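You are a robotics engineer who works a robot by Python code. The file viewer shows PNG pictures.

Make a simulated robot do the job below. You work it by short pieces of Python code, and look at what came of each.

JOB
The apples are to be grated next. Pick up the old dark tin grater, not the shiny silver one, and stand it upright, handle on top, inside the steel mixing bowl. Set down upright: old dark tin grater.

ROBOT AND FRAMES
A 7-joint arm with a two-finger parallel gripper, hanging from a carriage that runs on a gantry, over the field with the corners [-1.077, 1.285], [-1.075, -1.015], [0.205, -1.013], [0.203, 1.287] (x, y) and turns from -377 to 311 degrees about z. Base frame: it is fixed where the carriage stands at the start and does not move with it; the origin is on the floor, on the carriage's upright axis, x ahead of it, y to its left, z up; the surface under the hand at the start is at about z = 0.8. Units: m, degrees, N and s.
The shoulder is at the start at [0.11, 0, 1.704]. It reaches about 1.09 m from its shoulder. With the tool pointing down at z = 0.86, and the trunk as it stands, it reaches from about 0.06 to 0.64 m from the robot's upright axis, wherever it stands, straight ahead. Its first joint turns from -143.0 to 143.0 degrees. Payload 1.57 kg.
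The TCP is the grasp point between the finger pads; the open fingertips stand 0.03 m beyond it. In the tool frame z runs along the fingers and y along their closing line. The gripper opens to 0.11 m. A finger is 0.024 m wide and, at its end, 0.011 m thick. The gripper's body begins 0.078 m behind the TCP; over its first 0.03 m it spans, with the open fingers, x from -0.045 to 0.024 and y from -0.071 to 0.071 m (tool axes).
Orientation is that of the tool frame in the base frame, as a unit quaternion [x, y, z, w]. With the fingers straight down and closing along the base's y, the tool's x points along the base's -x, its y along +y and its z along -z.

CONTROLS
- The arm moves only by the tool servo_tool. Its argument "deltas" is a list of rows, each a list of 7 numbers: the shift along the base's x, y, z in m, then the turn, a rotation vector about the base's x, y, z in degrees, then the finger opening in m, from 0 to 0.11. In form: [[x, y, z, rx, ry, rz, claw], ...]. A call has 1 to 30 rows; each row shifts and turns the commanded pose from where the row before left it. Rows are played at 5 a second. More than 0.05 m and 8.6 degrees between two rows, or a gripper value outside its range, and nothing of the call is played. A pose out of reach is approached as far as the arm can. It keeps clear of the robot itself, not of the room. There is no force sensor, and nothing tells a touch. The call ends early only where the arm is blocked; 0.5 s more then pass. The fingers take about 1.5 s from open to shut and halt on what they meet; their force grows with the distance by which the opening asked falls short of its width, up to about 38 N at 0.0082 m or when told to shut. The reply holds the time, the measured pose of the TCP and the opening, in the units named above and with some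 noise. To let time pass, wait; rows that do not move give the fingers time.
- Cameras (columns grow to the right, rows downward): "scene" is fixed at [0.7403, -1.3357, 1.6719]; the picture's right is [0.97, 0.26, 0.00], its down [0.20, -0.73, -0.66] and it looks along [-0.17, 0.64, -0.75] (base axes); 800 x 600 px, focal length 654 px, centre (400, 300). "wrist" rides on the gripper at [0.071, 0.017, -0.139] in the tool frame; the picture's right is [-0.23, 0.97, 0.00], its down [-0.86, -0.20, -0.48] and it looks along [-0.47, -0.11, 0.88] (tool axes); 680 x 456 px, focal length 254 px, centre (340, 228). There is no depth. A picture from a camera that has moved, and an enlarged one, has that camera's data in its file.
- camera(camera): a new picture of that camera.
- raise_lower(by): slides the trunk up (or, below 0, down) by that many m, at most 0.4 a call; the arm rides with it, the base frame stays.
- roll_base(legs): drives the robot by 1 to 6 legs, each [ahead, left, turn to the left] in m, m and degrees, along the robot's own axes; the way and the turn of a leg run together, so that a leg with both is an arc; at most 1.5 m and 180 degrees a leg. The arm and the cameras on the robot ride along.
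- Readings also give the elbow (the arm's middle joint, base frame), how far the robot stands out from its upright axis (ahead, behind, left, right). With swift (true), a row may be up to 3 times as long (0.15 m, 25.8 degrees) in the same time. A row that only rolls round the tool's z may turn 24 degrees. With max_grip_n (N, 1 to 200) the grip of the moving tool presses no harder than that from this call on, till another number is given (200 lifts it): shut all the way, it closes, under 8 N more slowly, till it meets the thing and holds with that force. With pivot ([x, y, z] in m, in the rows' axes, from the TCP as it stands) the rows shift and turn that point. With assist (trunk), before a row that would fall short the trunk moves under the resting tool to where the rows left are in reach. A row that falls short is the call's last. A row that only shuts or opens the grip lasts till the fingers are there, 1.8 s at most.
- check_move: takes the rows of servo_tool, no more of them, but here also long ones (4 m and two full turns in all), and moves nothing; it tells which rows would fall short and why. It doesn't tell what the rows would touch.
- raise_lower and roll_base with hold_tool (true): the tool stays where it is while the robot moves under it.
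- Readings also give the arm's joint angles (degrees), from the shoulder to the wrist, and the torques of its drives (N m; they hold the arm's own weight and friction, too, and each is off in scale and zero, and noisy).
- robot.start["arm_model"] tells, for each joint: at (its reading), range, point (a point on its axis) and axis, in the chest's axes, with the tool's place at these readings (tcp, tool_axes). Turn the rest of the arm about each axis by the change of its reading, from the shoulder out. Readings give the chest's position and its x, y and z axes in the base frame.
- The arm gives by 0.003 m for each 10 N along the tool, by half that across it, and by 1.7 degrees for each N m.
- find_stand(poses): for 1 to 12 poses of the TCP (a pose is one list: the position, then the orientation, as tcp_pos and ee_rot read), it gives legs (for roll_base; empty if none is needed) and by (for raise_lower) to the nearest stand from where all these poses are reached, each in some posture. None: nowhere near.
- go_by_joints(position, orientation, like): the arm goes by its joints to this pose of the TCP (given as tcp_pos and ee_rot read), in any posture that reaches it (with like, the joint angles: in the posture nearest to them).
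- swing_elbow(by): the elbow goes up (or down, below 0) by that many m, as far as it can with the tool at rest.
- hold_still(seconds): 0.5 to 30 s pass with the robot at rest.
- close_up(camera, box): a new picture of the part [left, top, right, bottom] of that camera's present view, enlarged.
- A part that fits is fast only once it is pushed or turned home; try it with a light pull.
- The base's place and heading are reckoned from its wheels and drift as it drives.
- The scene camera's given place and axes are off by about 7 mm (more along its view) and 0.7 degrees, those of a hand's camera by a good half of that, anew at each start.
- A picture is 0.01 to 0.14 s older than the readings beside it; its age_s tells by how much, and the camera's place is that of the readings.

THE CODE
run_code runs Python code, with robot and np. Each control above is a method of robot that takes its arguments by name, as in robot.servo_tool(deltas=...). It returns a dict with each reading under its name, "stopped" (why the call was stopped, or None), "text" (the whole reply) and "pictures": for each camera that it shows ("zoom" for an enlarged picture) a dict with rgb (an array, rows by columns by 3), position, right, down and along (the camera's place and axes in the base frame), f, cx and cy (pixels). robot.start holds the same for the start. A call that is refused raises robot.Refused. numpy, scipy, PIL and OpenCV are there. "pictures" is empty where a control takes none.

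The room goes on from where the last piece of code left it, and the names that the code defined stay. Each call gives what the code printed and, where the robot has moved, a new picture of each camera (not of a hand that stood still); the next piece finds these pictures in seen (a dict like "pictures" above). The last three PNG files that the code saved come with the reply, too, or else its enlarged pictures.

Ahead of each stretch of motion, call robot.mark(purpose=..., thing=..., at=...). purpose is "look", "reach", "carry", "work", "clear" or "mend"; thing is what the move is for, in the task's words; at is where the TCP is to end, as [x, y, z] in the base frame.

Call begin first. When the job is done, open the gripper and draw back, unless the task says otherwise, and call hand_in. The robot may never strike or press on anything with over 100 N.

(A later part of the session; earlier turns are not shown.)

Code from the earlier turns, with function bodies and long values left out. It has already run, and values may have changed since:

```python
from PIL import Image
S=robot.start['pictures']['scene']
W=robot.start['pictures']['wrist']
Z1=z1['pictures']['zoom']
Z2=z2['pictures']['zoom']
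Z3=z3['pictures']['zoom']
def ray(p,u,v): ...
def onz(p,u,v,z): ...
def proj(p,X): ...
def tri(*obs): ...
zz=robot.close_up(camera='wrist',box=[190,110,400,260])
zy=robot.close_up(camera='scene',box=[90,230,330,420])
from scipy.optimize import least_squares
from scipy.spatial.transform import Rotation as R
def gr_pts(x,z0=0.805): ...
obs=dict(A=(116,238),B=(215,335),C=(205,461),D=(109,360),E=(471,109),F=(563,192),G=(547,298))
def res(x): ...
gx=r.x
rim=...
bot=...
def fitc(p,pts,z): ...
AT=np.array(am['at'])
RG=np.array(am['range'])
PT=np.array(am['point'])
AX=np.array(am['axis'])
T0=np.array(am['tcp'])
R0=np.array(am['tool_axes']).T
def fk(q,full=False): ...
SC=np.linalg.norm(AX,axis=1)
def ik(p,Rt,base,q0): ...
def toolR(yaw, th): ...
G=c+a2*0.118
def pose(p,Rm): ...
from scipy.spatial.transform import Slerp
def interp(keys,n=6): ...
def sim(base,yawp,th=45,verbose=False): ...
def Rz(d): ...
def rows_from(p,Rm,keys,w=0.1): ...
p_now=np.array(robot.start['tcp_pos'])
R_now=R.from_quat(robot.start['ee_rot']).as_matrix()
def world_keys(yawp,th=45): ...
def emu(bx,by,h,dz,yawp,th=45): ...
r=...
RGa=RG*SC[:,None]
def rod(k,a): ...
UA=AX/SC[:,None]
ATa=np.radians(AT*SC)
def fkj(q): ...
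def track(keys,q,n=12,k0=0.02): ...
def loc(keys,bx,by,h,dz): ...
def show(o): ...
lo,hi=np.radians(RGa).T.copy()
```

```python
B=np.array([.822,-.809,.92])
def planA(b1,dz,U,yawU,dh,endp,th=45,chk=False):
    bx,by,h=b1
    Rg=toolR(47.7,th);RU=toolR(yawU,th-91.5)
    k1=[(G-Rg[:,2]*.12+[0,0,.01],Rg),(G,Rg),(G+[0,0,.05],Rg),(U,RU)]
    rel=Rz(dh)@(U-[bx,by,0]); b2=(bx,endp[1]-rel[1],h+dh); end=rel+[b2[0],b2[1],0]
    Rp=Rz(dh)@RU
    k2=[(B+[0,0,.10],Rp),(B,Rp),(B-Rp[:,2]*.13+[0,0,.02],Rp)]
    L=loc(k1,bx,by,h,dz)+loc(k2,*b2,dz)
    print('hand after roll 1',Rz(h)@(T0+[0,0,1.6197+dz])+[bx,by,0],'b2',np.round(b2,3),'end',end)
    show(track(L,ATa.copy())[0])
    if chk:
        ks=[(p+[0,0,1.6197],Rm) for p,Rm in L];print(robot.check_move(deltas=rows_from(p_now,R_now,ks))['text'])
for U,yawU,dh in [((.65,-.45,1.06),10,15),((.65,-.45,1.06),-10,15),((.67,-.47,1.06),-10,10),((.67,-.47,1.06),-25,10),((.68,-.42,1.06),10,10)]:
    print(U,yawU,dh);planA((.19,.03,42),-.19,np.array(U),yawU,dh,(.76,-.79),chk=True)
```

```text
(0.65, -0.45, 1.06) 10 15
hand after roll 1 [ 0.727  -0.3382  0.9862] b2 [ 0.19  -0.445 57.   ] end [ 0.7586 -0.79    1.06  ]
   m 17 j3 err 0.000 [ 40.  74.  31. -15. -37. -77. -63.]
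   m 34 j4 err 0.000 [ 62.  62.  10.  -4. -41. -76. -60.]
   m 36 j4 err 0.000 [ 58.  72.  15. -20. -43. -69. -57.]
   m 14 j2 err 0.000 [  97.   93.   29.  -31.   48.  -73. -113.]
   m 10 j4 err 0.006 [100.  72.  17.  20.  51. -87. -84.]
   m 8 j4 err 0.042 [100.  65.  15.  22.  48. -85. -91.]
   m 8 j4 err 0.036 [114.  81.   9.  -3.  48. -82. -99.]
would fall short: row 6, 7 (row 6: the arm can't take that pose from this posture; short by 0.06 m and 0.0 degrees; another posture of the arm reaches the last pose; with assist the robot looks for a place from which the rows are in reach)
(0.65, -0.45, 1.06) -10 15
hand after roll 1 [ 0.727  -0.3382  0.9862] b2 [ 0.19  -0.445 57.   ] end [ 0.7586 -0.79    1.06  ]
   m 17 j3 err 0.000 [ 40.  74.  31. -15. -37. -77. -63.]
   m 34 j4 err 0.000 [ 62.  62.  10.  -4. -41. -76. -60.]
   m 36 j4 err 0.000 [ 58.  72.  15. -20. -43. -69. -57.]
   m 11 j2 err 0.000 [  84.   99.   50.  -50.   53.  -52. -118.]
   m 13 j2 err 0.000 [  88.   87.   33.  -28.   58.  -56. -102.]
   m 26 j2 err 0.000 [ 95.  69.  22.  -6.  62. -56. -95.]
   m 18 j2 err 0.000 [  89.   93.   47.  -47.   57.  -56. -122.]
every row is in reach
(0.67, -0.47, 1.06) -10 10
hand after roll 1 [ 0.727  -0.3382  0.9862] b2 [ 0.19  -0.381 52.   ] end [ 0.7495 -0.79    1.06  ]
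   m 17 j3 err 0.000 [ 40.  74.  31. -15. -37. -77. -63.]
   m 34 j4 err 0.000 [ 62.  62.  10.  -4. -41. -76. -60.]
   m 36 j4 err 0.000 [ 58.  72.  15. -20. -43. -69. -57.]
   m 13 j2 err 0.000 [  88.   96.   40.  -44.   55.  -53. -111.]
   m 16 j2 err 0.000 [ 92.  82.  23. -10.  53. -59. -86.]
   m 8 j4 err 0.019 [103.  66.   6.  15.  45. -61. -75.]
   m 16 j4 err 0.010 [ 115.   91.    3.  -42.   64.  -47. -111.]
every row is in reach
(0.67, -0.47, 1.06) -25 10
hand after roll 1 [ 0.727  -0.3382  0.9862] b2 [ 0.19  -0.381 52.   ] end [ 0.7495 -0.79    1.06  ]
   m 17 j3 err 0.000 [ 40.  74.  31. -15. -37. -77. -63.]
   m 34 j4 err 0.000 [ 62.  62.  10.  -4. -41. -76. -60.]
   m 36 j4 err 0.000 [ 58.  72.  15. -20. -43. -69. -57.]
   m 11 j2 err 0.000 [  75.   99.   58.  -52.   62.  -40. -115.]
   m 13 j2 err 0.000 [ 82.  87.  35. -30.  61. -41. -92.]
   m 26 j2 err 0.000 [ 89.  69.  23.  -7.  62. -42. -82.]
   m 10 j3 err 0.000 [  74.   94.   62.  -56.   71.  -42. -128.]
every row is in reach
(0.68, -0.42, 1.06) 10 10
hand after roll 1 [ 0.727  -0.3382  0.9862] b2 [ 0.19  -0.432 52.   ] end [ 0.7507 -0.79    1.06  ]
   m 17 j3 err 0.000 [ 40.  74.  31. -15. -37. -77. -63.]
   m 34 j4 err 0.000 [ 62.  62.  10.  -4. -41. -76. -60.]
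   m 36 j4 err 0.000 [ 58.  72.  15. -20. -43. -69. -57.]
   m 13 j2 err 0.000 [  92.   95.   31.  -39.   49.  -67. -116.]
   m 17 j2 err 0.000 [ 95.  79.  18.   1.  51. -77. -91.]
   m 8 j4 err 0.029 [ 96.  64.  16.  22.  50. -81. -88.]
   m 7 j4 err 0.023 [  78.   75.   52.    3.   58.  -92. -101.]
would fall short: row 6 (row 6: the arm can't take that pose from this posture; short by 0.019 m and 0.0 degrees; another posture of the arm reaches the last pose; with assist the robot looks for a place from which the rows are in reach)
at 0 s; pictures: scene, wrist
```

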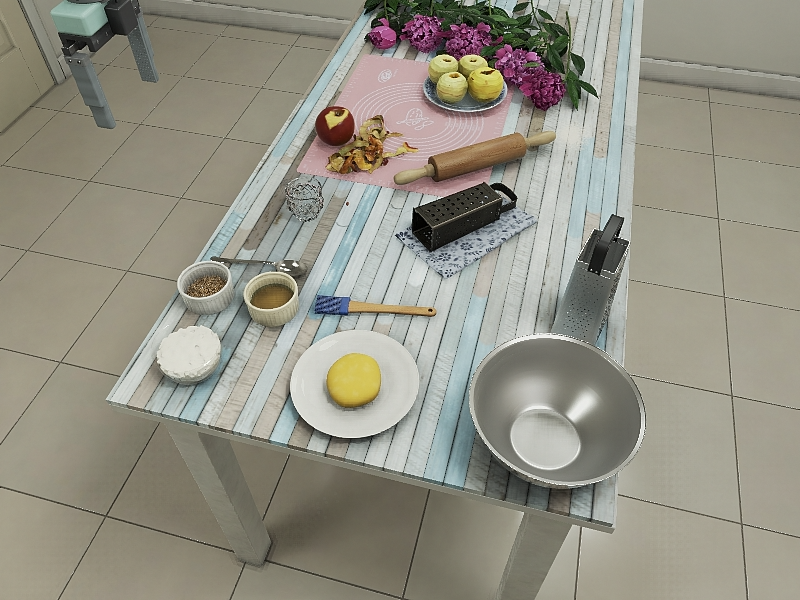

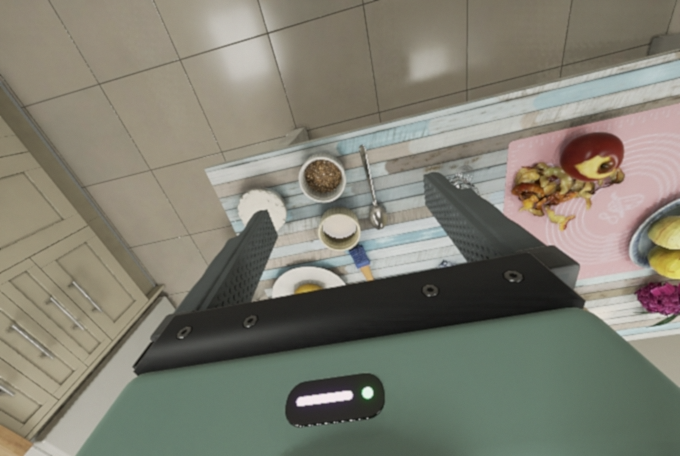

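```python
zs0=robot.close_up(camera='scene',box=[30,0,210,135])['pictures']['zoom']
def leg_to(cur,tgt):
    th=tgt[2]-cur[2];D=Rz(-cur[2]-th/2)@np.array([tgt[0]-cur[0],tgt[1]-cur[1],0])/np.sinc(np.radians(th/2)/np.pi)
    return [float(D[0]),float(D[1]),float(th)]
robot.mark(purpose='reach',thing='old dark tin grater',at=[float(v) for v in G])
r=robot.roll_base(legs=[leg_to(robot.start['robot x, y, heading'],(.18,.045,42))]);print(r['text'])
r1=r
if r['stopped'] is None and np.linalg.norm(np.array(r['tcp_pos'][:2])-[.717,-.323])<.09:
    r=robot.raise_lower(by=-0.19);print(r['text'])
```

```text
time_s: 2.4
tcp_pos: [0.715, -0.3271, 1.1749]
ee_rot: [-0.357, 0.934, 0.0, 0.0]
width: 0.1101
joint angles: [45.3, 25.8, 27.4, 3.2, 10.3, -31.8, -98.5]
joint torques: [-0.25, 14.61, 1.53, 4.82, 0.03, -0.1, 0.06]
elbow: [0.5979, -0.1453, 1.4835]
trunk travel left (down, up): [-0.557, 0.038]
robot x, y, heading: [0.1776, 0.0462, 41.9]
stands out: [0.349, 0.14, 0.107, 0.704]
chest position: [0.1789, 0.0449, 1.6182]
chest axes: [[0.7448, 0.6673, -0.0001], [-0.6673, 0.7448, 0.0], [0.0, 0.0, 1.0]]
time_s: 5.3
tcp_pos: [0.7151, -0.3265, 0.9855]
ee_rot: [-0.357, 0.934, 0.0, 0.0]
width: 0.1101
joint angles: [45.5, 25.8, 27.3, 3.2, 10.3, -31.8, -98.5]
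joint torques: [-0.21, 15.01, 2.14, 5.55, -0.05, -0.11, 0.0]
elbow: [0.5964, -0.1467, 1.2903]
trunk travel left (down, up): [-0.367, 0.228]
robot x, y, heading: [0.1777, 0.0463, 41.9]
stands out: [0.349, 0.14, 0.107, 0.704]
chest position: [0.1789, 0.0437, 1.4292]
chest axes: [[0.7446, 0.6676, 0.0], [-0.6676, 0.7446, 0.0], [0.0, 0.0, 1.0]]
at 5 s; pictures: scene, wrist, 025_zoom.png
```

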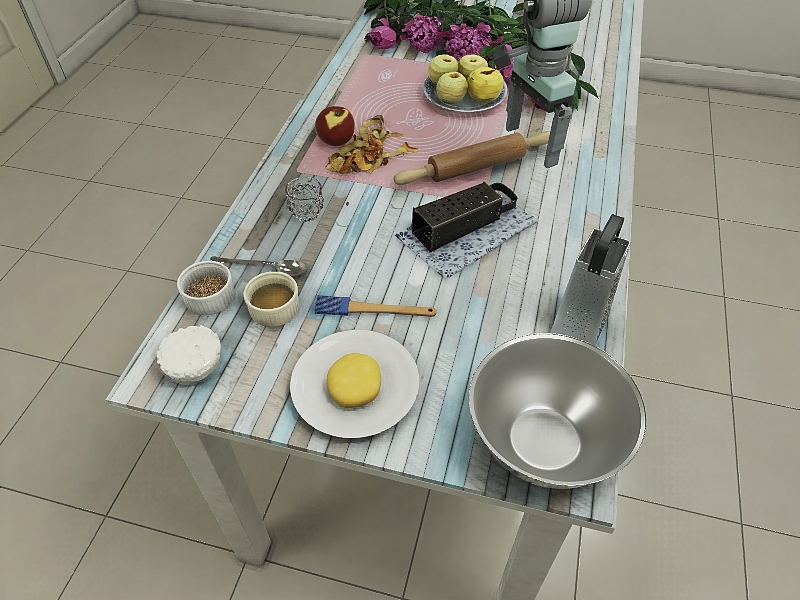

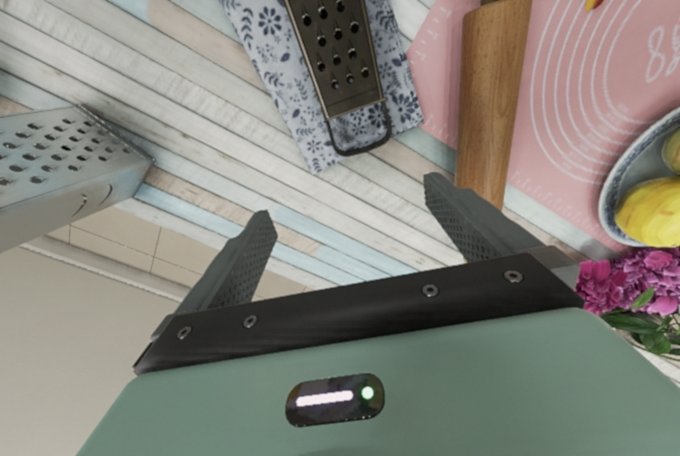

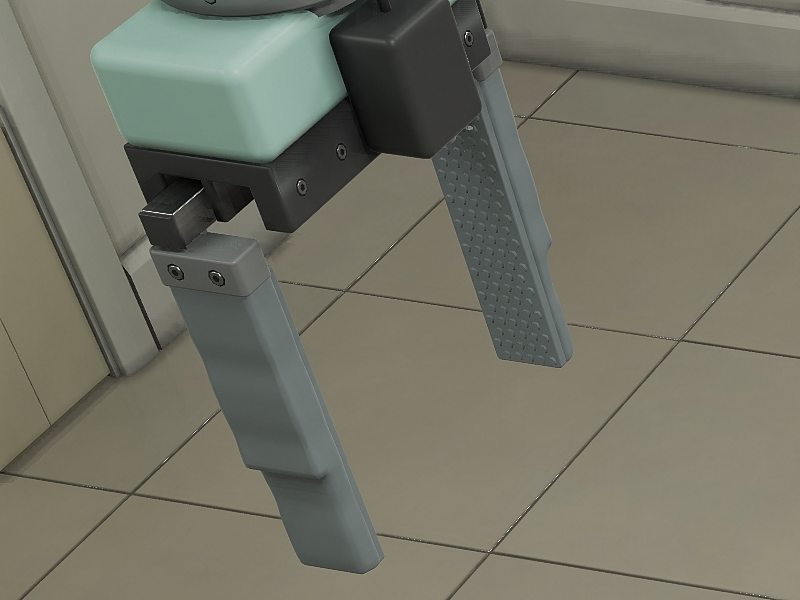

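```python
from PIL import ImageDraw
W1=seen['wrist'];rr=r
zw=robot.close_up(camera='wrist',box=[200,0,470,181])['pictures']['zoom']
zs1=robot.close_up(camera='scene',box=[460,70,620,190])['pictures']['zoom']
def overlay(p,segs,name,dots=[]):
    im=Image.fromarray(p['rgb']).convert('RGB');d=ImageDraw.Draw(im)
    for a,b in segs:d.line([tuple(proj(p,a)),tuple(proj(p,b))],fill=(255,0,0),width=1)
    for a in dots:
        u,v=proj(p,a);d.ellipse([u-2,v-2,u+2,v+2],fill=(0,255,0))
    im.save(name)
P=gr_pts(gx)[0]
segs=[(P[a],P[b]) for a,b in ['AB','BC','CD','DA','AE','BF','CG','EF','FG']]
overlay(zw,segs,'o1.png')
def fing(p,Rm,w):
    sg=[]
    for sy in(1,-1):
        c4=[p+Rm@[sx*.012,sy*(w/2+t),.03] for sx,t in[(1,0),(-1,0),(-1,.011),(1,.011)]]
        sg+=[(c4[i],c4[(i+1)%4]) for i in range(4)]
        sg+=[(c4[i],c4[i]-Rm[:,2]*.03) for i in range(4)]
    return sg
def PR(r):return np.array(r['tcp_pos']),R.from_quat(r['ee_rot']).as_matrix()
overlay(zs1,fing(*PR(rr),.11),'o2.png')
overlay(zs0,fing(*PR(robot.start),.11),'o3.png')
```

```text
at 5 s; pictures: o1.png, o2.png, o3.png
```

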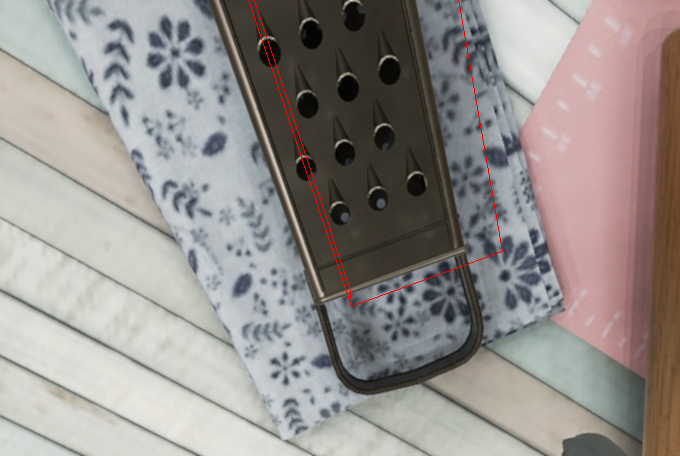

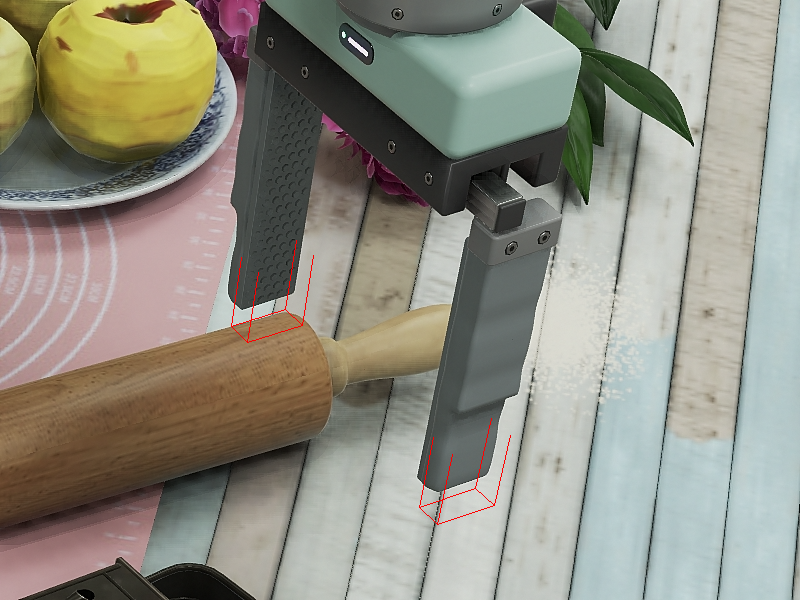

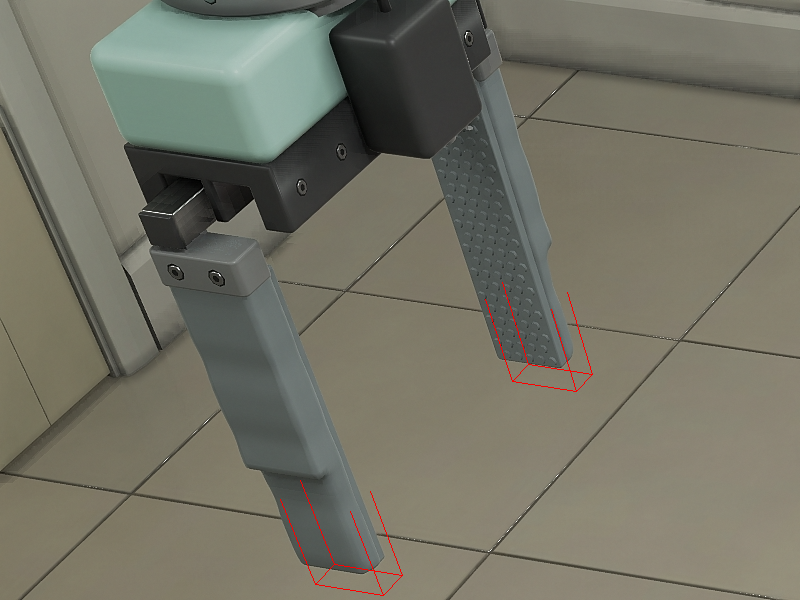

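```python
zf=robot.close_up(camera='wrist',box=[220,130,490,311])['pictures']['zoom']
overlay(zf,fing(*PR(rr),.11),'o1.png')
zg=robot.close_up(camera='wrist',box=[0,60,240,221])['pictures']['zoom']
Image.fromarray(zg['rgb']).save('o2.png');Image.fromarray(zw['rgb']).resize((1360,912),Image.BICUBIC).save('o3.png')
```

```text
at 5 s; pictures: o1.png, o2.png, o3.png
```

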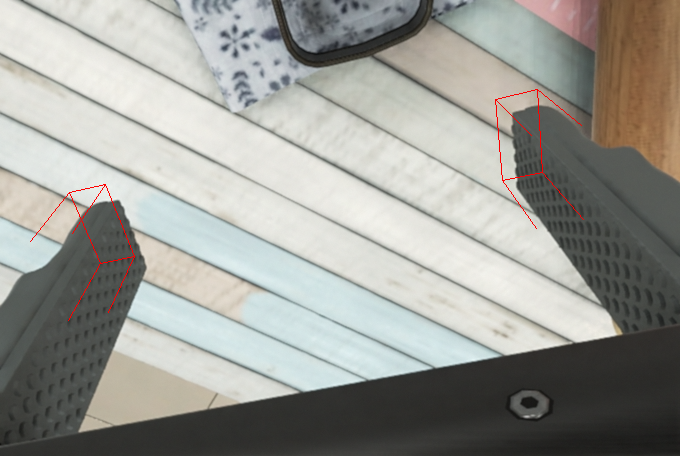

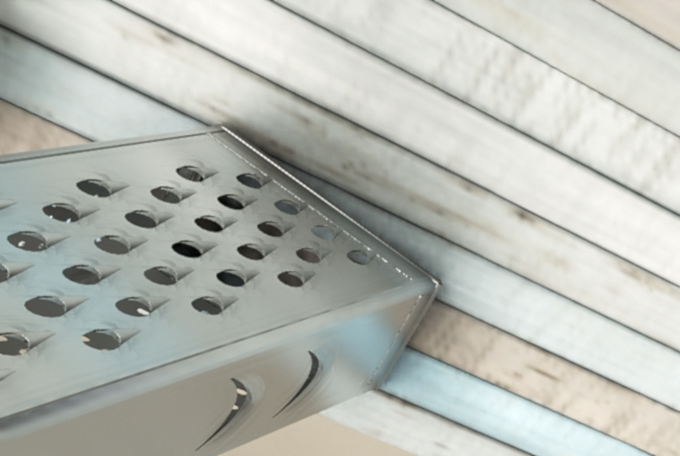

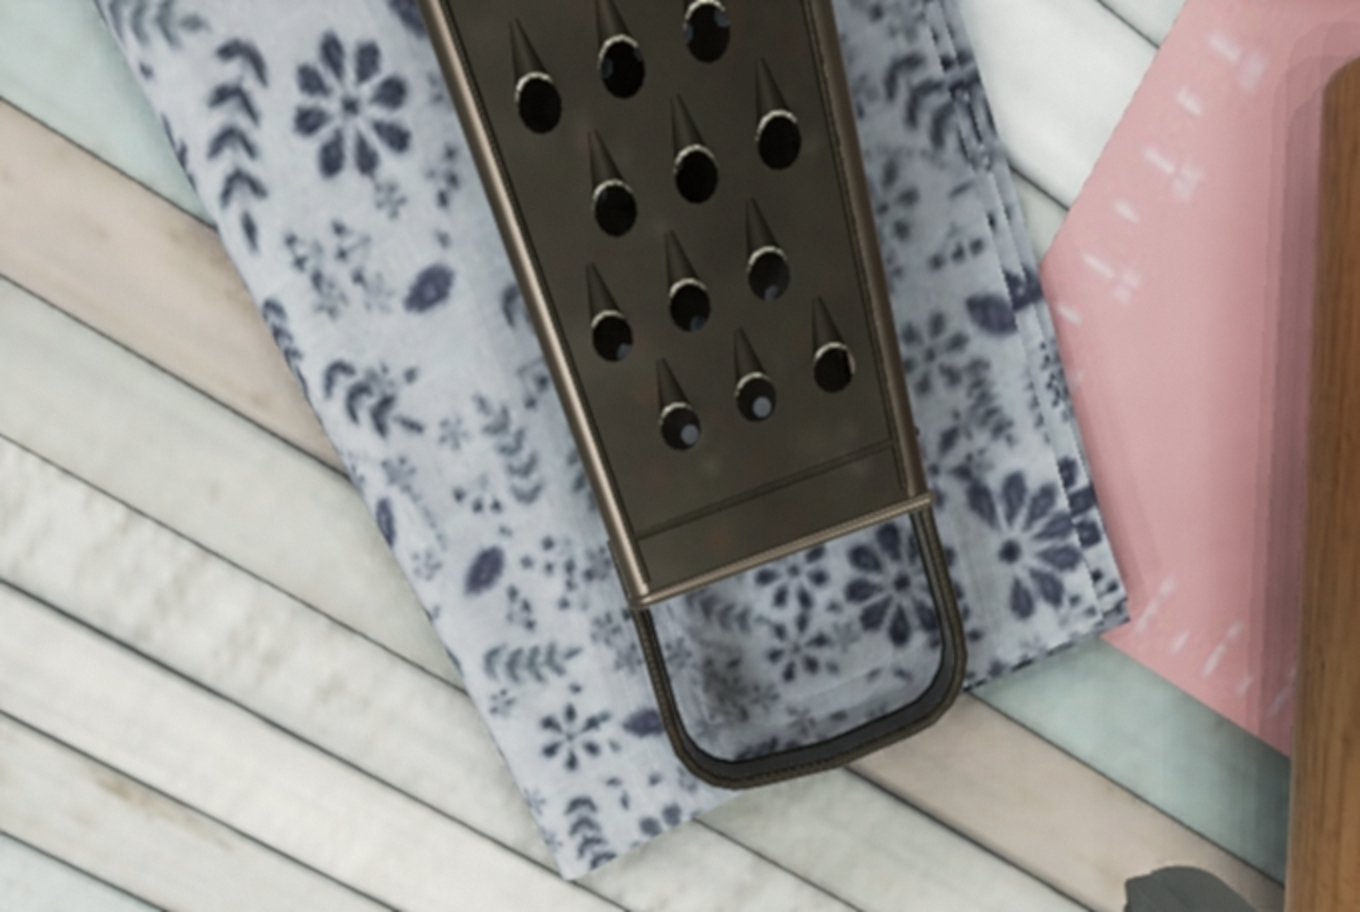

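```python
zc=robot.close_up(camera='scene',box=[450,175,550,250])['pictures']['zoom']
zd=robot.close_up(camera='scene',box=[400,20,580,155])['pictures']['zoom']
ze=robot.close_up(camera='wrist',box=[440,0,680,161])['pictures']['zoom']
```

```text
at 5 s; pictures: 033_zoom.png, 034_zoom.png, 035_zoom.png
```

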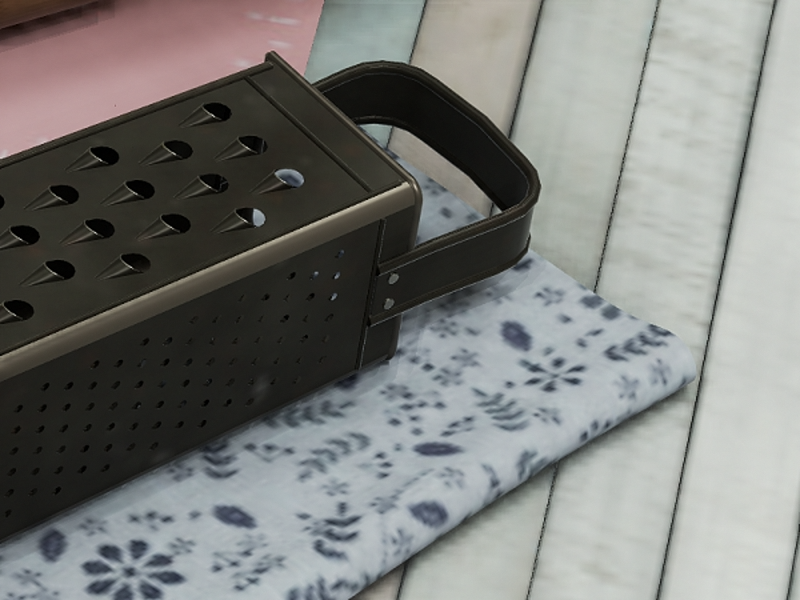

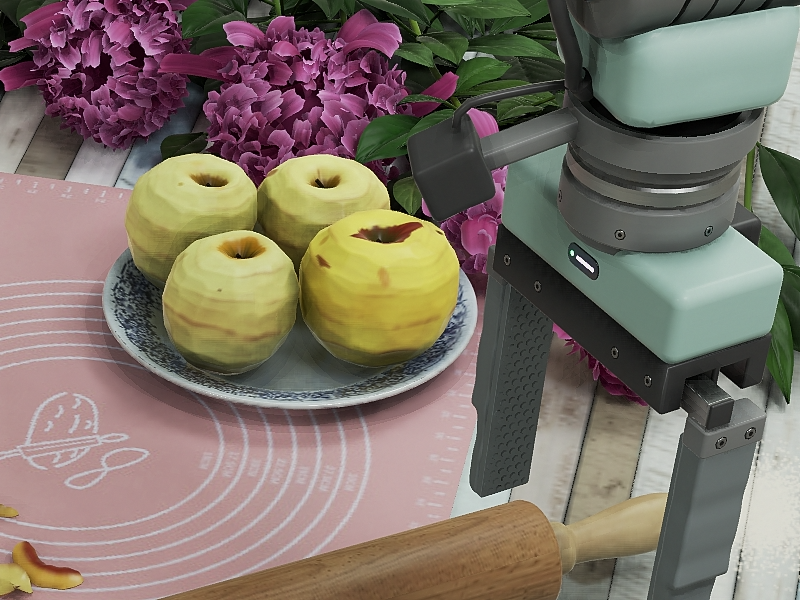

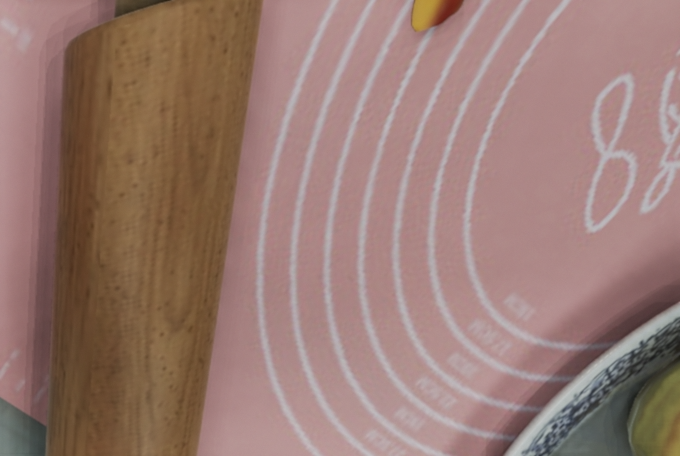

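```python
def adj(p,dp,dr):
    q=dict(p);Rm=R.from_rotvec(dr).as_matrix()
    q['position']=np.array(p['position'])+dp
    for k in('right','down','along'):q[k]=Rm@np.array(p[k])
    return q
def odo(x,piv):
    Rm=R.from_rotvec([0,0,x[2]]).as_matrix();piv=np.array([piv[0],piv[1],0])
    return Rm,piv-Rm@piv+[x[0],x[1],0]
def cS(p,x):return adj(p,x[0:3],x[3:6])
def cW(p,Rt,x,od=None):
    q=adj(p,Rt@x[6:9],Rt@x[9:12])
    if od is not None:
        Rm,t=od;q['position']=Rm@q['position']+t
        for k in('right','down','along'):q[k]=Rm@q[k]
    return q
pA,RA=PR(robot.start);pB,RB=PR(rr)
pairs1=[((zc,130,571),(zw,175,53)),((zc,234,517),(zw,215,144)),((zc,436,449),(zw,242,285)),((zc,553,376),(zw,286,368)),((zc,516,336),(zw,322,361)),((zd,107,470),(ze,605,153)),
((zc,217,113),(zw,416.5,184)),((zc,251,145),(zw,377.5,199)),((zc,289,178),(zw,340,213.5)),((Z1,338,197),(zw,353.5,16)),((Z1,383,240),(zw,269.5,52)),((zc,271,53),(zw,467,249))]
ZY=zy['pictures']['zoom'];ZZ=zz['pictures']['zoom']
pairs0=[((ZY,71,537),(ZZ,65,180)),((ZY,402,90),(ZZ,542,106)),((S,297,171),(W,510,141))]
h=.055
tipS=[(zs1,1,(.0115,h,.03),243,309),(zs1,1,(-.0115,h,.03),297,291),(zs1,1,(.0115,-h-.010,.03),439,492),(zs1,1,(-.0115,-h-.010,.03),490,476),(zs1,1,(.0115,-h,.03),418,478),
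(zs0,0,(.0115,-h-.010,.03),302,565),(zs0,0,(-.0115,-h-.010,.03),366,574),(zs0,0,(-.0115,-h,.03),384,559),(zs0,0,(.0115,h,.03),498,360),(zs0,0,(-.0115,h,.03),560,368)]
tipW=[((.0115,-h,.03),119,201),((-.0115,-h,.03),146,268),((.0115,h,.03),512,113),((-.0115,h,.03),518,187)]
def ba(x,ret=False):
    od=odo(x[12:15],(.178,.046));out=[x[0:3]/.007,x[3:6]/np.radians(.7),x[6:9]/.004,x[9:12]/np.radians(.4),x[12:14]/.003,[x[14]/np.radians(.3)]];Xs=[]
    for prs,Rt,o in((pairs1,RB,od),(pairs0,RA,None)):
        for (a,u,v),(b,u2,v2) in prs:
            ca,cb=cS(a,x),cW(b,Rt,x,o);X=tri((ca,u,v),(cb,u2,v2))[0];Xs.append(X)
            out+=[(proj(ca,X)-[u,v])/a['f']*654/.5,(proj(cb,X)-[u2,v2])/b['f']*254/.6]
    for p,i,l,u,v in tipS:
        X=(pA+RA@l) if i==0 else od[0]@(pB+RB@l)+od[1]
        out.append((proj(cS(p,x),X)-[u,v])/p['f']*654/1.0)
    for l,u,v in tipW: out.append((proj(cW(zf,RB,x),pB+RB@l)-[u,v])/zf['f']*254/1.0)
    if ret:return np.array(Xs)
    return np.concatenate(out)
sol=least_squares(ba,np.zeros(15),x_scale=.01);xc=sol.x
print(xc[:3],np.degrees(xc[3:6]),xc[6:9],np.degrees(xc[9:12]),xc[12:14],np.degrees(xc[14]));print(sol.fun.round(1));print(ba(xc,True))
```

```text
[-0.0006  0.0062 -0.0021] [-0.6334  0.0862 -0.221 ] [ 0.003  -0.0033  0.0019] [-0.2127  0.1978  0.3706] [-0.0006 -0.0006] -0.09863756454731529
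[-0.1  0.9 -0.3 -0.9  0.1 -0.3  0.7 -0.8  0.5 -0.5  0.5  0.9 -0.2 -0.2
 -0.3 -0.1 -0.1 -0.2  0.4 -0.2 -0.1 -0.2  0.5  0.1 -0.  -0.1  0.1  0.
 -0.  -0.1  0.1  0.1 -0.  -0.1  0.1  0.1 -0.1 -0.2  0.1  0.1 -0.  -0.1
  0.1  0.4  0.   0.1 -0.5  0.1 -0.  -0.1  0.1  0.4  0.1  0.2 -0.7  0.3
  0.   0.1 -0.3  0.2 -0.   0.  -0.1 -0.2  0.1  0.1  0.1  0.7 -0.3 -0.5
 -0.3 -0.3  0.5  0.6  0.2  0.2  0.2 -0.1  0.4 -1.1  0.  -0.4 -0.6 -0.2
 -0.4 -0.2 -0.2  0.3  0.3  0.1 -0.5 -0.2 -0.1 -0.2  0.2  0.2 -0.5  0.5
 -0.  -0.7 -0.3 -0.5  1.2]
[[ 0.6317 -0.456   0.8054]
 [ 0.6518 -0.4311  0.8044]
 [ 0.6947 -0.3994  0.8076]
 [ 0.718  -0.3665  0.8072]
 [ 0.7072 -0.3528  0.8057]
 [ 0.463  -0.0906  0.7977]
 [ 0.6288 -0.3534  0.8594]
 [ 0.639  -0.3632  0.8597]
 [ 0.6495 -0.3727  0.8597]
 [ 0.5994 -0.3943  0.8614]
 [ 0.6203 -0.4137  0.8614]
 [ 0.6372 -0.3264  0.858 ]
 [ 0.1517 -0.9214  0.7944]
 [ 0.178  -0.5997  0.7982]
 [ 0.2397 -0.315   0.7954]]
at 5 s; pictures: none, as the robot has not moved
```

```python
od1=odo(xc[12:15],(.178,.046))
def toRob(p,od):
    Rm,t=od;q=dict(p);q['position']=Rm.T@(p['position']-t)
    for k in('right','down','along'):q[k]=Rm.T@p[k]
    return q
Z1c=toRob(cS(Z1,xc),od1);zwc=cW(zw,RB,xc)
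def res2(x):
    P=gr_pts(x[:8],x[8])[0]
    return np.concatenate([proj(Z1c,P[k])-obs[k] for k in obs]+[proj(zwc,P['E'])-[467,249],proj(zwc,P['F'])-[316,304]])
r=least_squares(res2,[*gx,.805]);print(r.x,np.degrees(r.x[2]),r.fun.round(1));gx2=r.x
P,c,a2,s,u2=gr_pts(gx2[:8],gx2[8]);print(c,a2,c+a2*.118)
segs=[(P[a],P[b]) for a,b in ['AB','BC','CD','DA','AE','BF','CG','EF','FG']]
overlay(zwc,segs,'o1.png');overlay(Z1c,segs,'o2.png')
Z2c=cS(Z2,xc)
for z in (.885,.89,.895,.9): print('rim',z,fitc(Z2c,rim,z))
for z in (.796,.8): print('bot',z,fitc(Z2c,bot,z))
Sc=cS(S,xc);pin=[onz(Sc,u,v,.825) for u,v in[(396,179),(432,169),(524,143),(555,135)]];print(pin,[((q-c)@a2,(q-c)@s) for q in pin])
print('handle',onz(zwc,400,385,.835),(onz(zwc,405,380,.835)-c)@a2)
Z3c=cS(Z3,xc);print([onz(Z3c,u,v,.97) for u,v in[(415,135),(543,180),(490,296),(354,245)]],[onz(cW(zg,RB,xc),u,v,.797) for u,v in[(222,126),(440,284),(378,390)]])
```

```text
[ 0.5495 -0.4652  0.826   0.0639  0.0618  0.0587  0.0522  0.1618  0.8059] 47.32634091146544 [ 0.3 -1.9 -0.9  1.8 -0.6  0.   1.5  0.6 -0.9 -0.6  1.4  0.6 -1.2 -0.8
 -0.7 -0.1  0.5  0.4]
[ 0.5501 -0.4646  0.8368] [ 0.6775  0.7349 -0.0296] [ 0.63   -0.3778  0.8333]
rim 0.885 (array([ 0.8231, -0.807 ,  0.1213]), np.float64(0.0017247307849195537))
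rim 0.89 (array([ 0.8226, -0.8103,  0.1205]), np.float64(0.0017137420072356885))
rim 0.895 (array([ 0.8221, -0.8137,  0.1197]), np.float64(0.0017027532292592656))
rim 0.9 (array([ 0.8215, -0.817 ,  0.1189]), np.float64(0.0016917644513122915))
bot 0.796 (array([ 0.8221, -0.8135,  0.0505]), np.float64(0.001159445924471439))
bot 0.8 (array([ 0.8217, -0.8159,  0.0502]), np.float64(0.0011541381339496629))
[array([ 0.4597, -0.3221,  0.825 ]), array([ 0.5229, -0.2725,  0.825 ]), array([ 0.6933, -0.1369,  0.825 ]), array([ 0.7542, -0.0914,  0.825 ])] [(np.float64(0.04381183023319815), np.float64(0.16295818839274187)), (np.float64(0.12306305250576355), np.float64(0.1501652115454142)), (np.float64(0.3381667210348637), np.float64(0.11682868657999004)), (np.float64(0.41291174013194737), np.float64(0.10285036891591705))]
handle [ 0.696  -0.3179  0.835 ] 0.20538637103546503
[array([ 0.8369, -0.533 ,  0.97  ]), array([ 0.8922, -0.5477,  0.97  ]), array([ 0.8736, -0.6232,  0.97  ]), array([ 0.8168, -0.6078,  0.97  ])] [array([ 0.8086, -0.6222,  0.797 ]), array([ 0.8328, -0.5335,  0.797 ]), array([ 0.8998, -0.5508,  0.797 ])]
at 5 s; pictures: o1.png, o2.png
```

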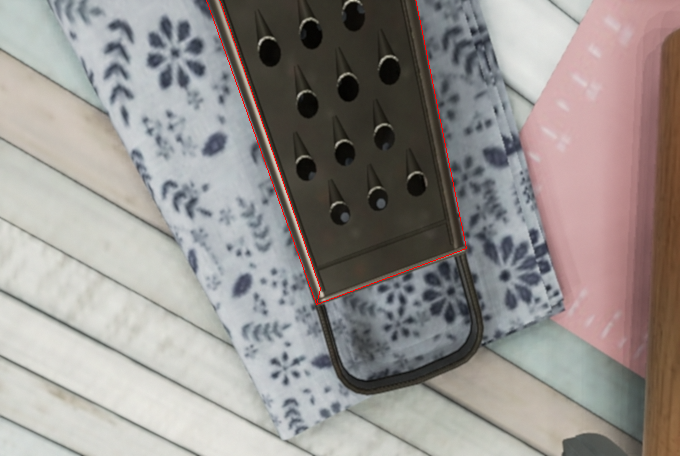

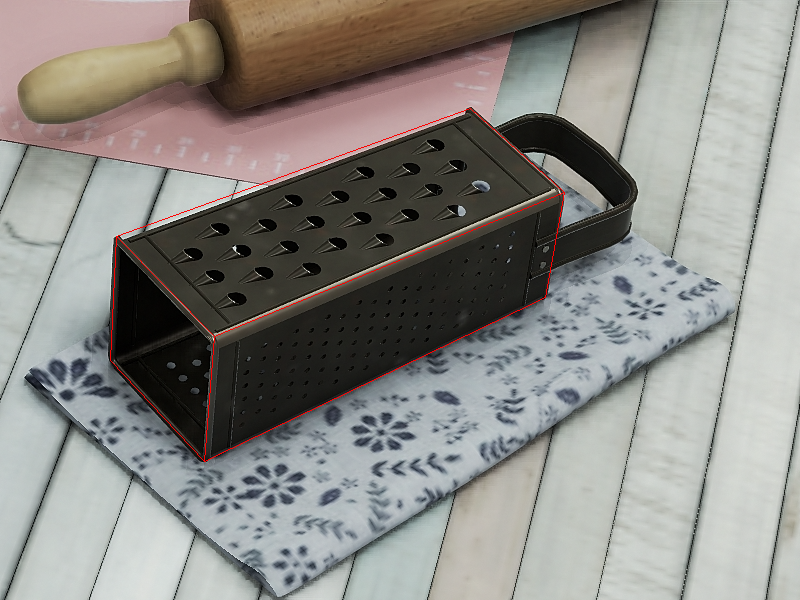

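```python
G=c+a2*.118;G[2]=.8435
Rg=toolR(47.3,45)
def bez(cp,t):
    cp=[np.array(q,float) for q in cp]
    while len(cp)>1:cp=[a*(1-t)+b*t for a,b in zip(cp[:-1],cp[1:])]
    return cp[0]
def ss(t):t=np.clip(t,0,1);return t*t*(3-2*t)
def ease(t):return .5*t+.5*ss(t)
def mkrows(p,Rm,keys,ws):
    rows=rows_from(p,Rm,keys)
    for r_,w in zip(rows,np.broadcast_to(ws,len(rows))):r_[6]=float(w)
    A=np.array(rows);print('rows',len(rows),'max step',np.linalg.norm(A[:,:3],axis=1).max().round(3),np.linalg.norm(A[:,3:6],axis=1).max().round(1))
    return rows
p0,Ra=PR(rr);n=13;sl=Slerp([0,1],R.from_matrix([Ra,Rg]))
keys=[(bez([p0,G-Rg[:,2]*.11,G-Rg[:,2]*.06,G],ease(t)),sl(ease(min(1,t/.65))).as_matrix()) for t in np.arange(1,n+1)/n]
rows=mkrows(p0,Ra,keys,np.linspace(.11,.098,n))
ck=robot.check_move(deltas=rows);print(ck['text'])
if not ck['would fall short']:
    robot.mark(purpose='reach',thing='old dark tin grater',at=[float(v) for v in G])
    r2=robot.servo_tool(deltas=rows);print(r2['text'],G,R.from_matrix(Rg).as_quat())
    robot.close_up(camera='scene',box=[390,110,590,260])
```

```text
rows 13 max step 0.016 6.7
would fall short: row 12, 13 (row 12: the arm can't take that pose from this posture; short by 0.011 m and 0.0 degrees; the last pose is in reach with the trunk moved by -0.05 m; with assist the robot looks for a place from which the rows are in reach)
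at 5 s; pictures: scene, wrist
```

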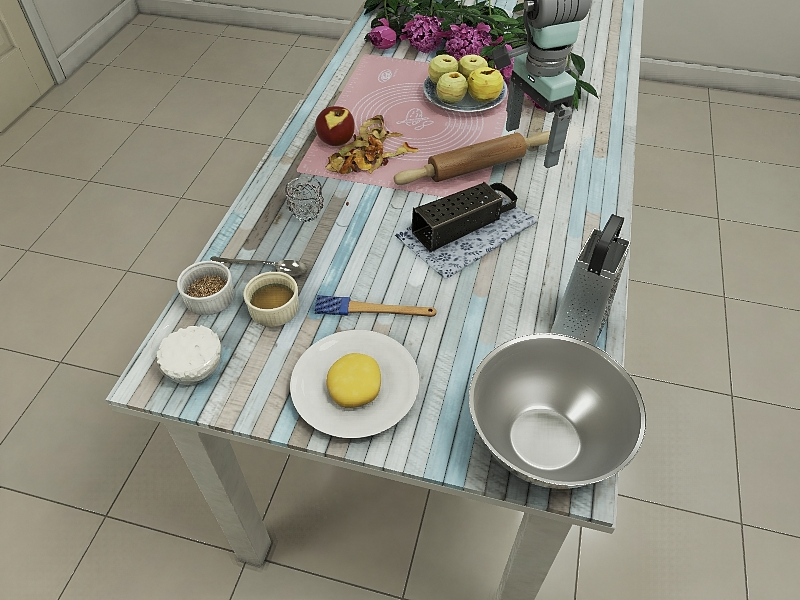

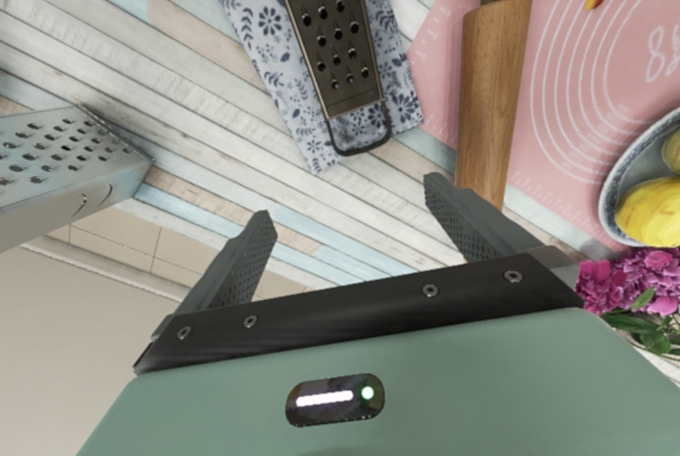

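```python
Bc=np.array([.822,-.814,.917])
b1=tuple(rr['robot x, y, heading'])
def liftkeys(G,Rg,U,RU,n=20):
    sl=Slerp([0,1],R.from_matrix([Rg,RU]))
    return [(bez([G,G+[0,0,.12],U-[.01,-.04,.04],U],ease(t)),sl(ease(np.clip((t-.1)/.9,0,1))).as_matrix()) for t in np.arange(1,n+1)/n]
def plan2(dz,U,yawU,dh,endy):
    U=np.array(U);RU=toolR(yawU,45-91.7);bx,by,h=b1
    k1=[(G-Rg[:,2]*.08+[0,0,.005],Rg),(G,Rg)]+liftkeys(G,Rg,U,RU,5)
    rel=Rz(dh)@(U-[bx,by,0]);b2=(.195,endy-rel[1],h+dh);end=rel+[b2[0],b2[1],0];Rp=Rz(dh)@RU
    k2=[(Bc+[0,0,.08],Rp),(Bc-[0,0,.008],Rp),(Bc-Rp[:,2]*.13+[0,0,.01],Rp)]
    L=loc(k1,bx,by,h,dz-.1905)+loc(k2,*b2,dz-.1905)
    print('b2',np.round(b2,3),'end',end);show(track(L,np.radians(np.array(rr['joint angles'])*SC),n=8)[0])
    ks=[(Rz(h)@p+[bx,by,1.4292],Rz(h)@Rm) for p,Rm in L];print(robot.check_move(deltas=rows_from(*PR(rr),ks))['text'])
for a in [(-.035,(.65,-.46,1.05),-10,13,-.80),(-.035,(.65,-.48,1.05),-15,13,-.80),(-.05,(.65,-.48,1.05),-10,13,-.80)]:
    print(a);plan2(*a)
```

```text
(-0.035, (0.65, -0.46, 1.05), -10, 13, -0.8)
b2 [ 0.195 -0.413 54.9  ] end [ 0.7691 -0.8     1.05  ]
   m 19 j3 err 0.000 [ 46.  70.  27.   1. -35. -84. -71.]
   m 22 j4 err 0.000 [ 69.  63.   3.   8. -42. -85. -68.]
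   m 27 j4 err 0.000 [ 66.  78.  11. -16. -38. -72. -62.]
   m 18 j2 err 0.000 [ 67.  93.  22. -29. -25. -60. -66.]
   m 9 j2 err 0.000 [ 73. 102.  34. -32.  -2. -55. -80.]
   m 8 j2 err 0.000 [ 82. 103.  39. -37.  27. -53. -95.]
   m 9 j2 err 0.000 [  87.  100.   43.  -42.   50.  -56. -107.]
   m 13 j2 err 0.000 [ 91.  86.  29. -20.  55. -59. -94.]
   m 27 j2 err 0.000 [ 96.  70.  20.   2.  56. -60. -86.]
   m 15 j2 err 0.000 [  96.   96.   36.  -46.   56.  -55. -117.]
every row is in reach
(-0.035, (0.65, -0.48, 1.05), -15, 13, -0.8)
b2 [ 0.195 -0.393 54.9  ] end [ 0.7736 -0.8     1.05  ]
   m 19 j3 err 0.000 [ 46.  70.  27.   1. -35. -84. -71.]
   m 22 j4 err 0.000 [ 69.  63.   3.   8. -42. -85. -68.]
   m 27 j4 err 0.000 [ 66.  77.  11. -16. -38. -72. -62.]
   m 18 j2 err 0.000 [ 68.  93.  22. -27. -25. -61. -65.]
   m 10 j2 err 0.000 [ 74. 101.  33. -29.  -2. -55. -77.]
   m 9 j2 err 0.000 [ 80. 102.  41. -32.  26. -54. -90.]
   m 10 j2 err 0.000 [  86.   99.   44.  -39.   50.  -54. -102.]
   m 14 j2 err 0.000 [ 91.  85.  29. -18.  54. -56. -89.]
   m 21 j4 err 0.000 [ 98.  68.  18.   9.  53. -59. -77.]
   m 15 j2 err 0.000 [  99.   96.   33.  -50.   61.  -49. -118.]
every row is in reach
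(-0.05, (0.65, -0.48, 1.05), -10, 13, -0.8)
b2 [ 0.195 -0.393 54.9  ] end [ 0.7736 -0.8     1.05  ]
   m 19 j3 err 0.000 [ 44.  72.  30.  -1. -35. -84. -72.]
   m 30 j4 err 0.000 [ 65.  67.   8.   0. -41. -81. -66.]
   m 31 j2 err 0.000 [ 64.  80.  14. -18. -38. -72. -63.]
   m 17 j2 err 0.000 [ 66.  94.  25. -27. -25. -62. -68.]
   m 9 j2 err 0.000 [ 71. 102.  38. -26.  -2. -61. -81.]
   m 9 j2 err 0.000 [ 75. 101.  49. -23.  24. -65. -92.]
   m 10 j2 err 0.000 [ 85.  99.  45. -32.  46. -62. -99.]
   m 14 j2 err 0.000 [ 93.  85.  27. -12.  51. -63. -87.]
   m 14 j4 err 0.004 [103.  68.  11.  16.  48. -66. -75.]
   m 16 j2 err 0.000 [ 115.   95.    7.  -42.   59.  -53. -108.]
every row is in reach
at 5 s; pictures: scene, wrist
```

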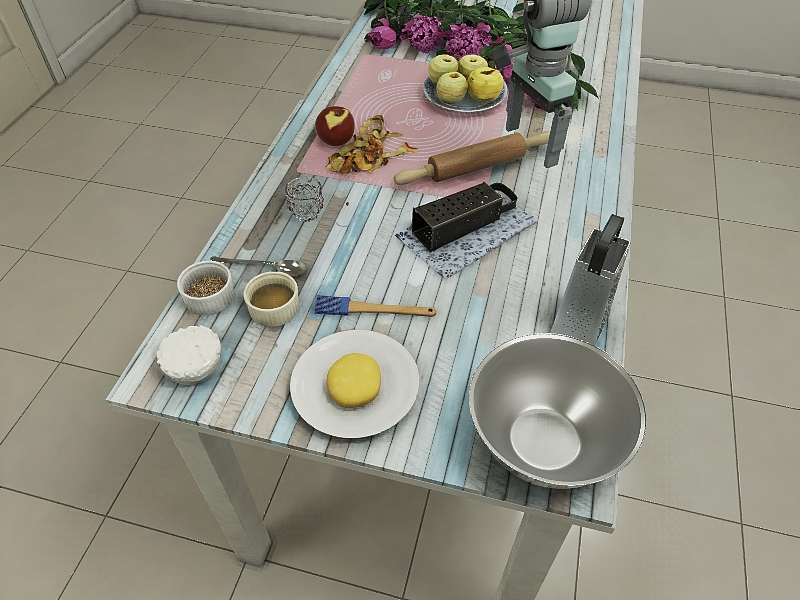

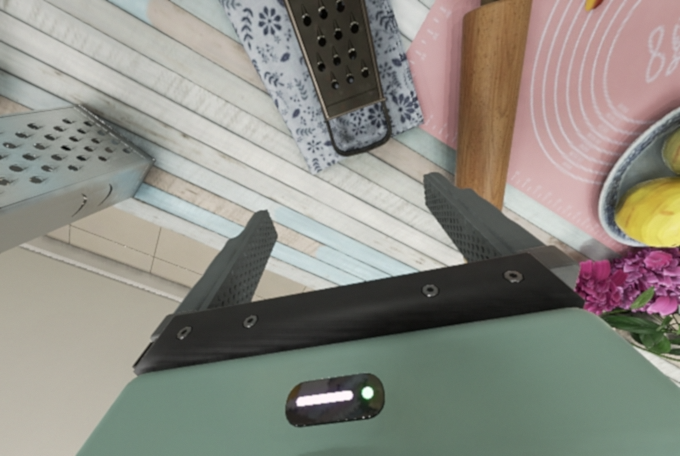

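```python
robot.mark(purpose='reach',thing='old dark tin grater',at=[float(v) for v in G])
ra=robot.raise_lower(by=-0.04)
p0,Ra=PR(ra);n=12;sl=Slerp([0,1],R.from_matrix([Ra,Rg]))
keys=[(bez([p0,G-Rg[:,2]*.10,G-Rg[:,2]*.055,G],ease(t)),sl(ease(min(1,t/.7))).as_matrix()) for t in np.arange(1,n+1)/n]
rows=mkrows(p0,Ra,keys,np.linspace(.11,.098,n))
ck=robot.check_move(deltas=rows);print(ck['text'])
if not ck['would fall short']:
    r2=robot.servo_tool(deltas=rows);print(r2['text'],G,R.from_matrix(Rg).as_quat())
    robot.close_up(camera='scene',box=[390,110,590,260])
```

```text
rows 12 max step 0.015 6.7
every row is in reach
Traceback (most recent call last):
  File "code19", line 8, in <module>
    if not ck['would fall short']:
           ~~^^^^^^^^^^^^^^^^^^^^
KeyError: 'would fall short'
at 6 s; pictures: scene, wrist
```

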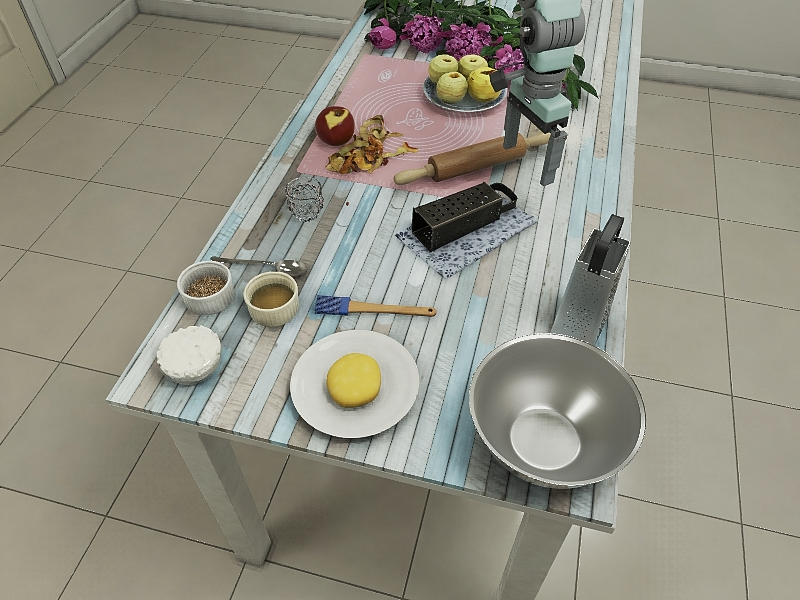

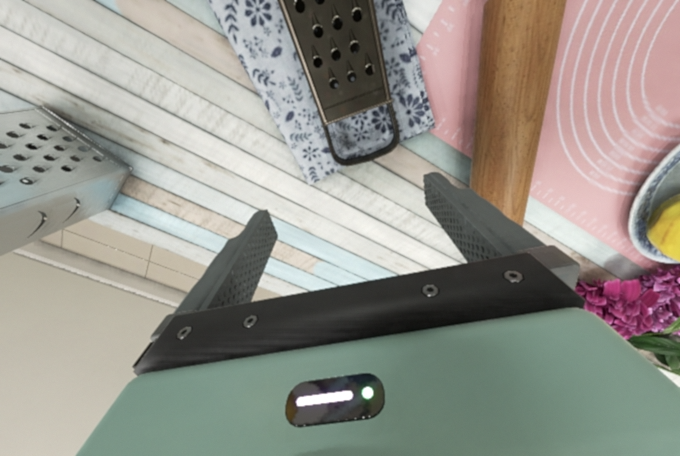

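```python
r2=robot.servo_tool(deltas=rows);print(r2['text'],G,R.from_matrix(Rg).as_quat())
za=robot.close_up(camera='scene',box=[390,110,590,260])['pictures']['zoom']
W2=robot.camera(camera='wrist')['pictures']['wrist']
overlay(cW(W2,PR(r2)[1],xc),segs,'o1.png');overlay(toRob(cS(za,xc),od1),segs+fing(*PR(r2),r2['width']),'o2.png')
```

```text
time_s: 9.2
tcp_pos: [0.631, -0.3775, 0.8424]
ee_rot: [-0.37, 0.846, -0.151, -0.353]
width: 0.0981
joint angles: [56.1, 21.4, 11.2, 1.6, -35.4, -27.2, -74.3]
joint torques: [-0.41, 17.26, 2.74, 4.31, -1.62, -0.47, -0.04]
elbow: [0.627, -0.0922, 1.1288]
joints allow a turn about the tool's z of: [250.0, -110.0]
trunk travel left (down, up): [-0.327, 0.268]
robot x, y, heading: [0.1778, 0.0463, 41.9]
stands out: [0.349, 0.14, 0.105, 0.679]
chest position: [0.179, 0.0435, 1.3883]
chest axes: [[0.7446, 0.6676, 0.0001], [-0.6676, 0.7446, 0.0], [-0.0001, 0.0, 1.0]] [ 0.63   -0.3778  0.8435] [-0.3706  0.8463 -0.1535 -0.3505]
at 9 s; pictures: scene, wrist, o1.png, o2.png
```

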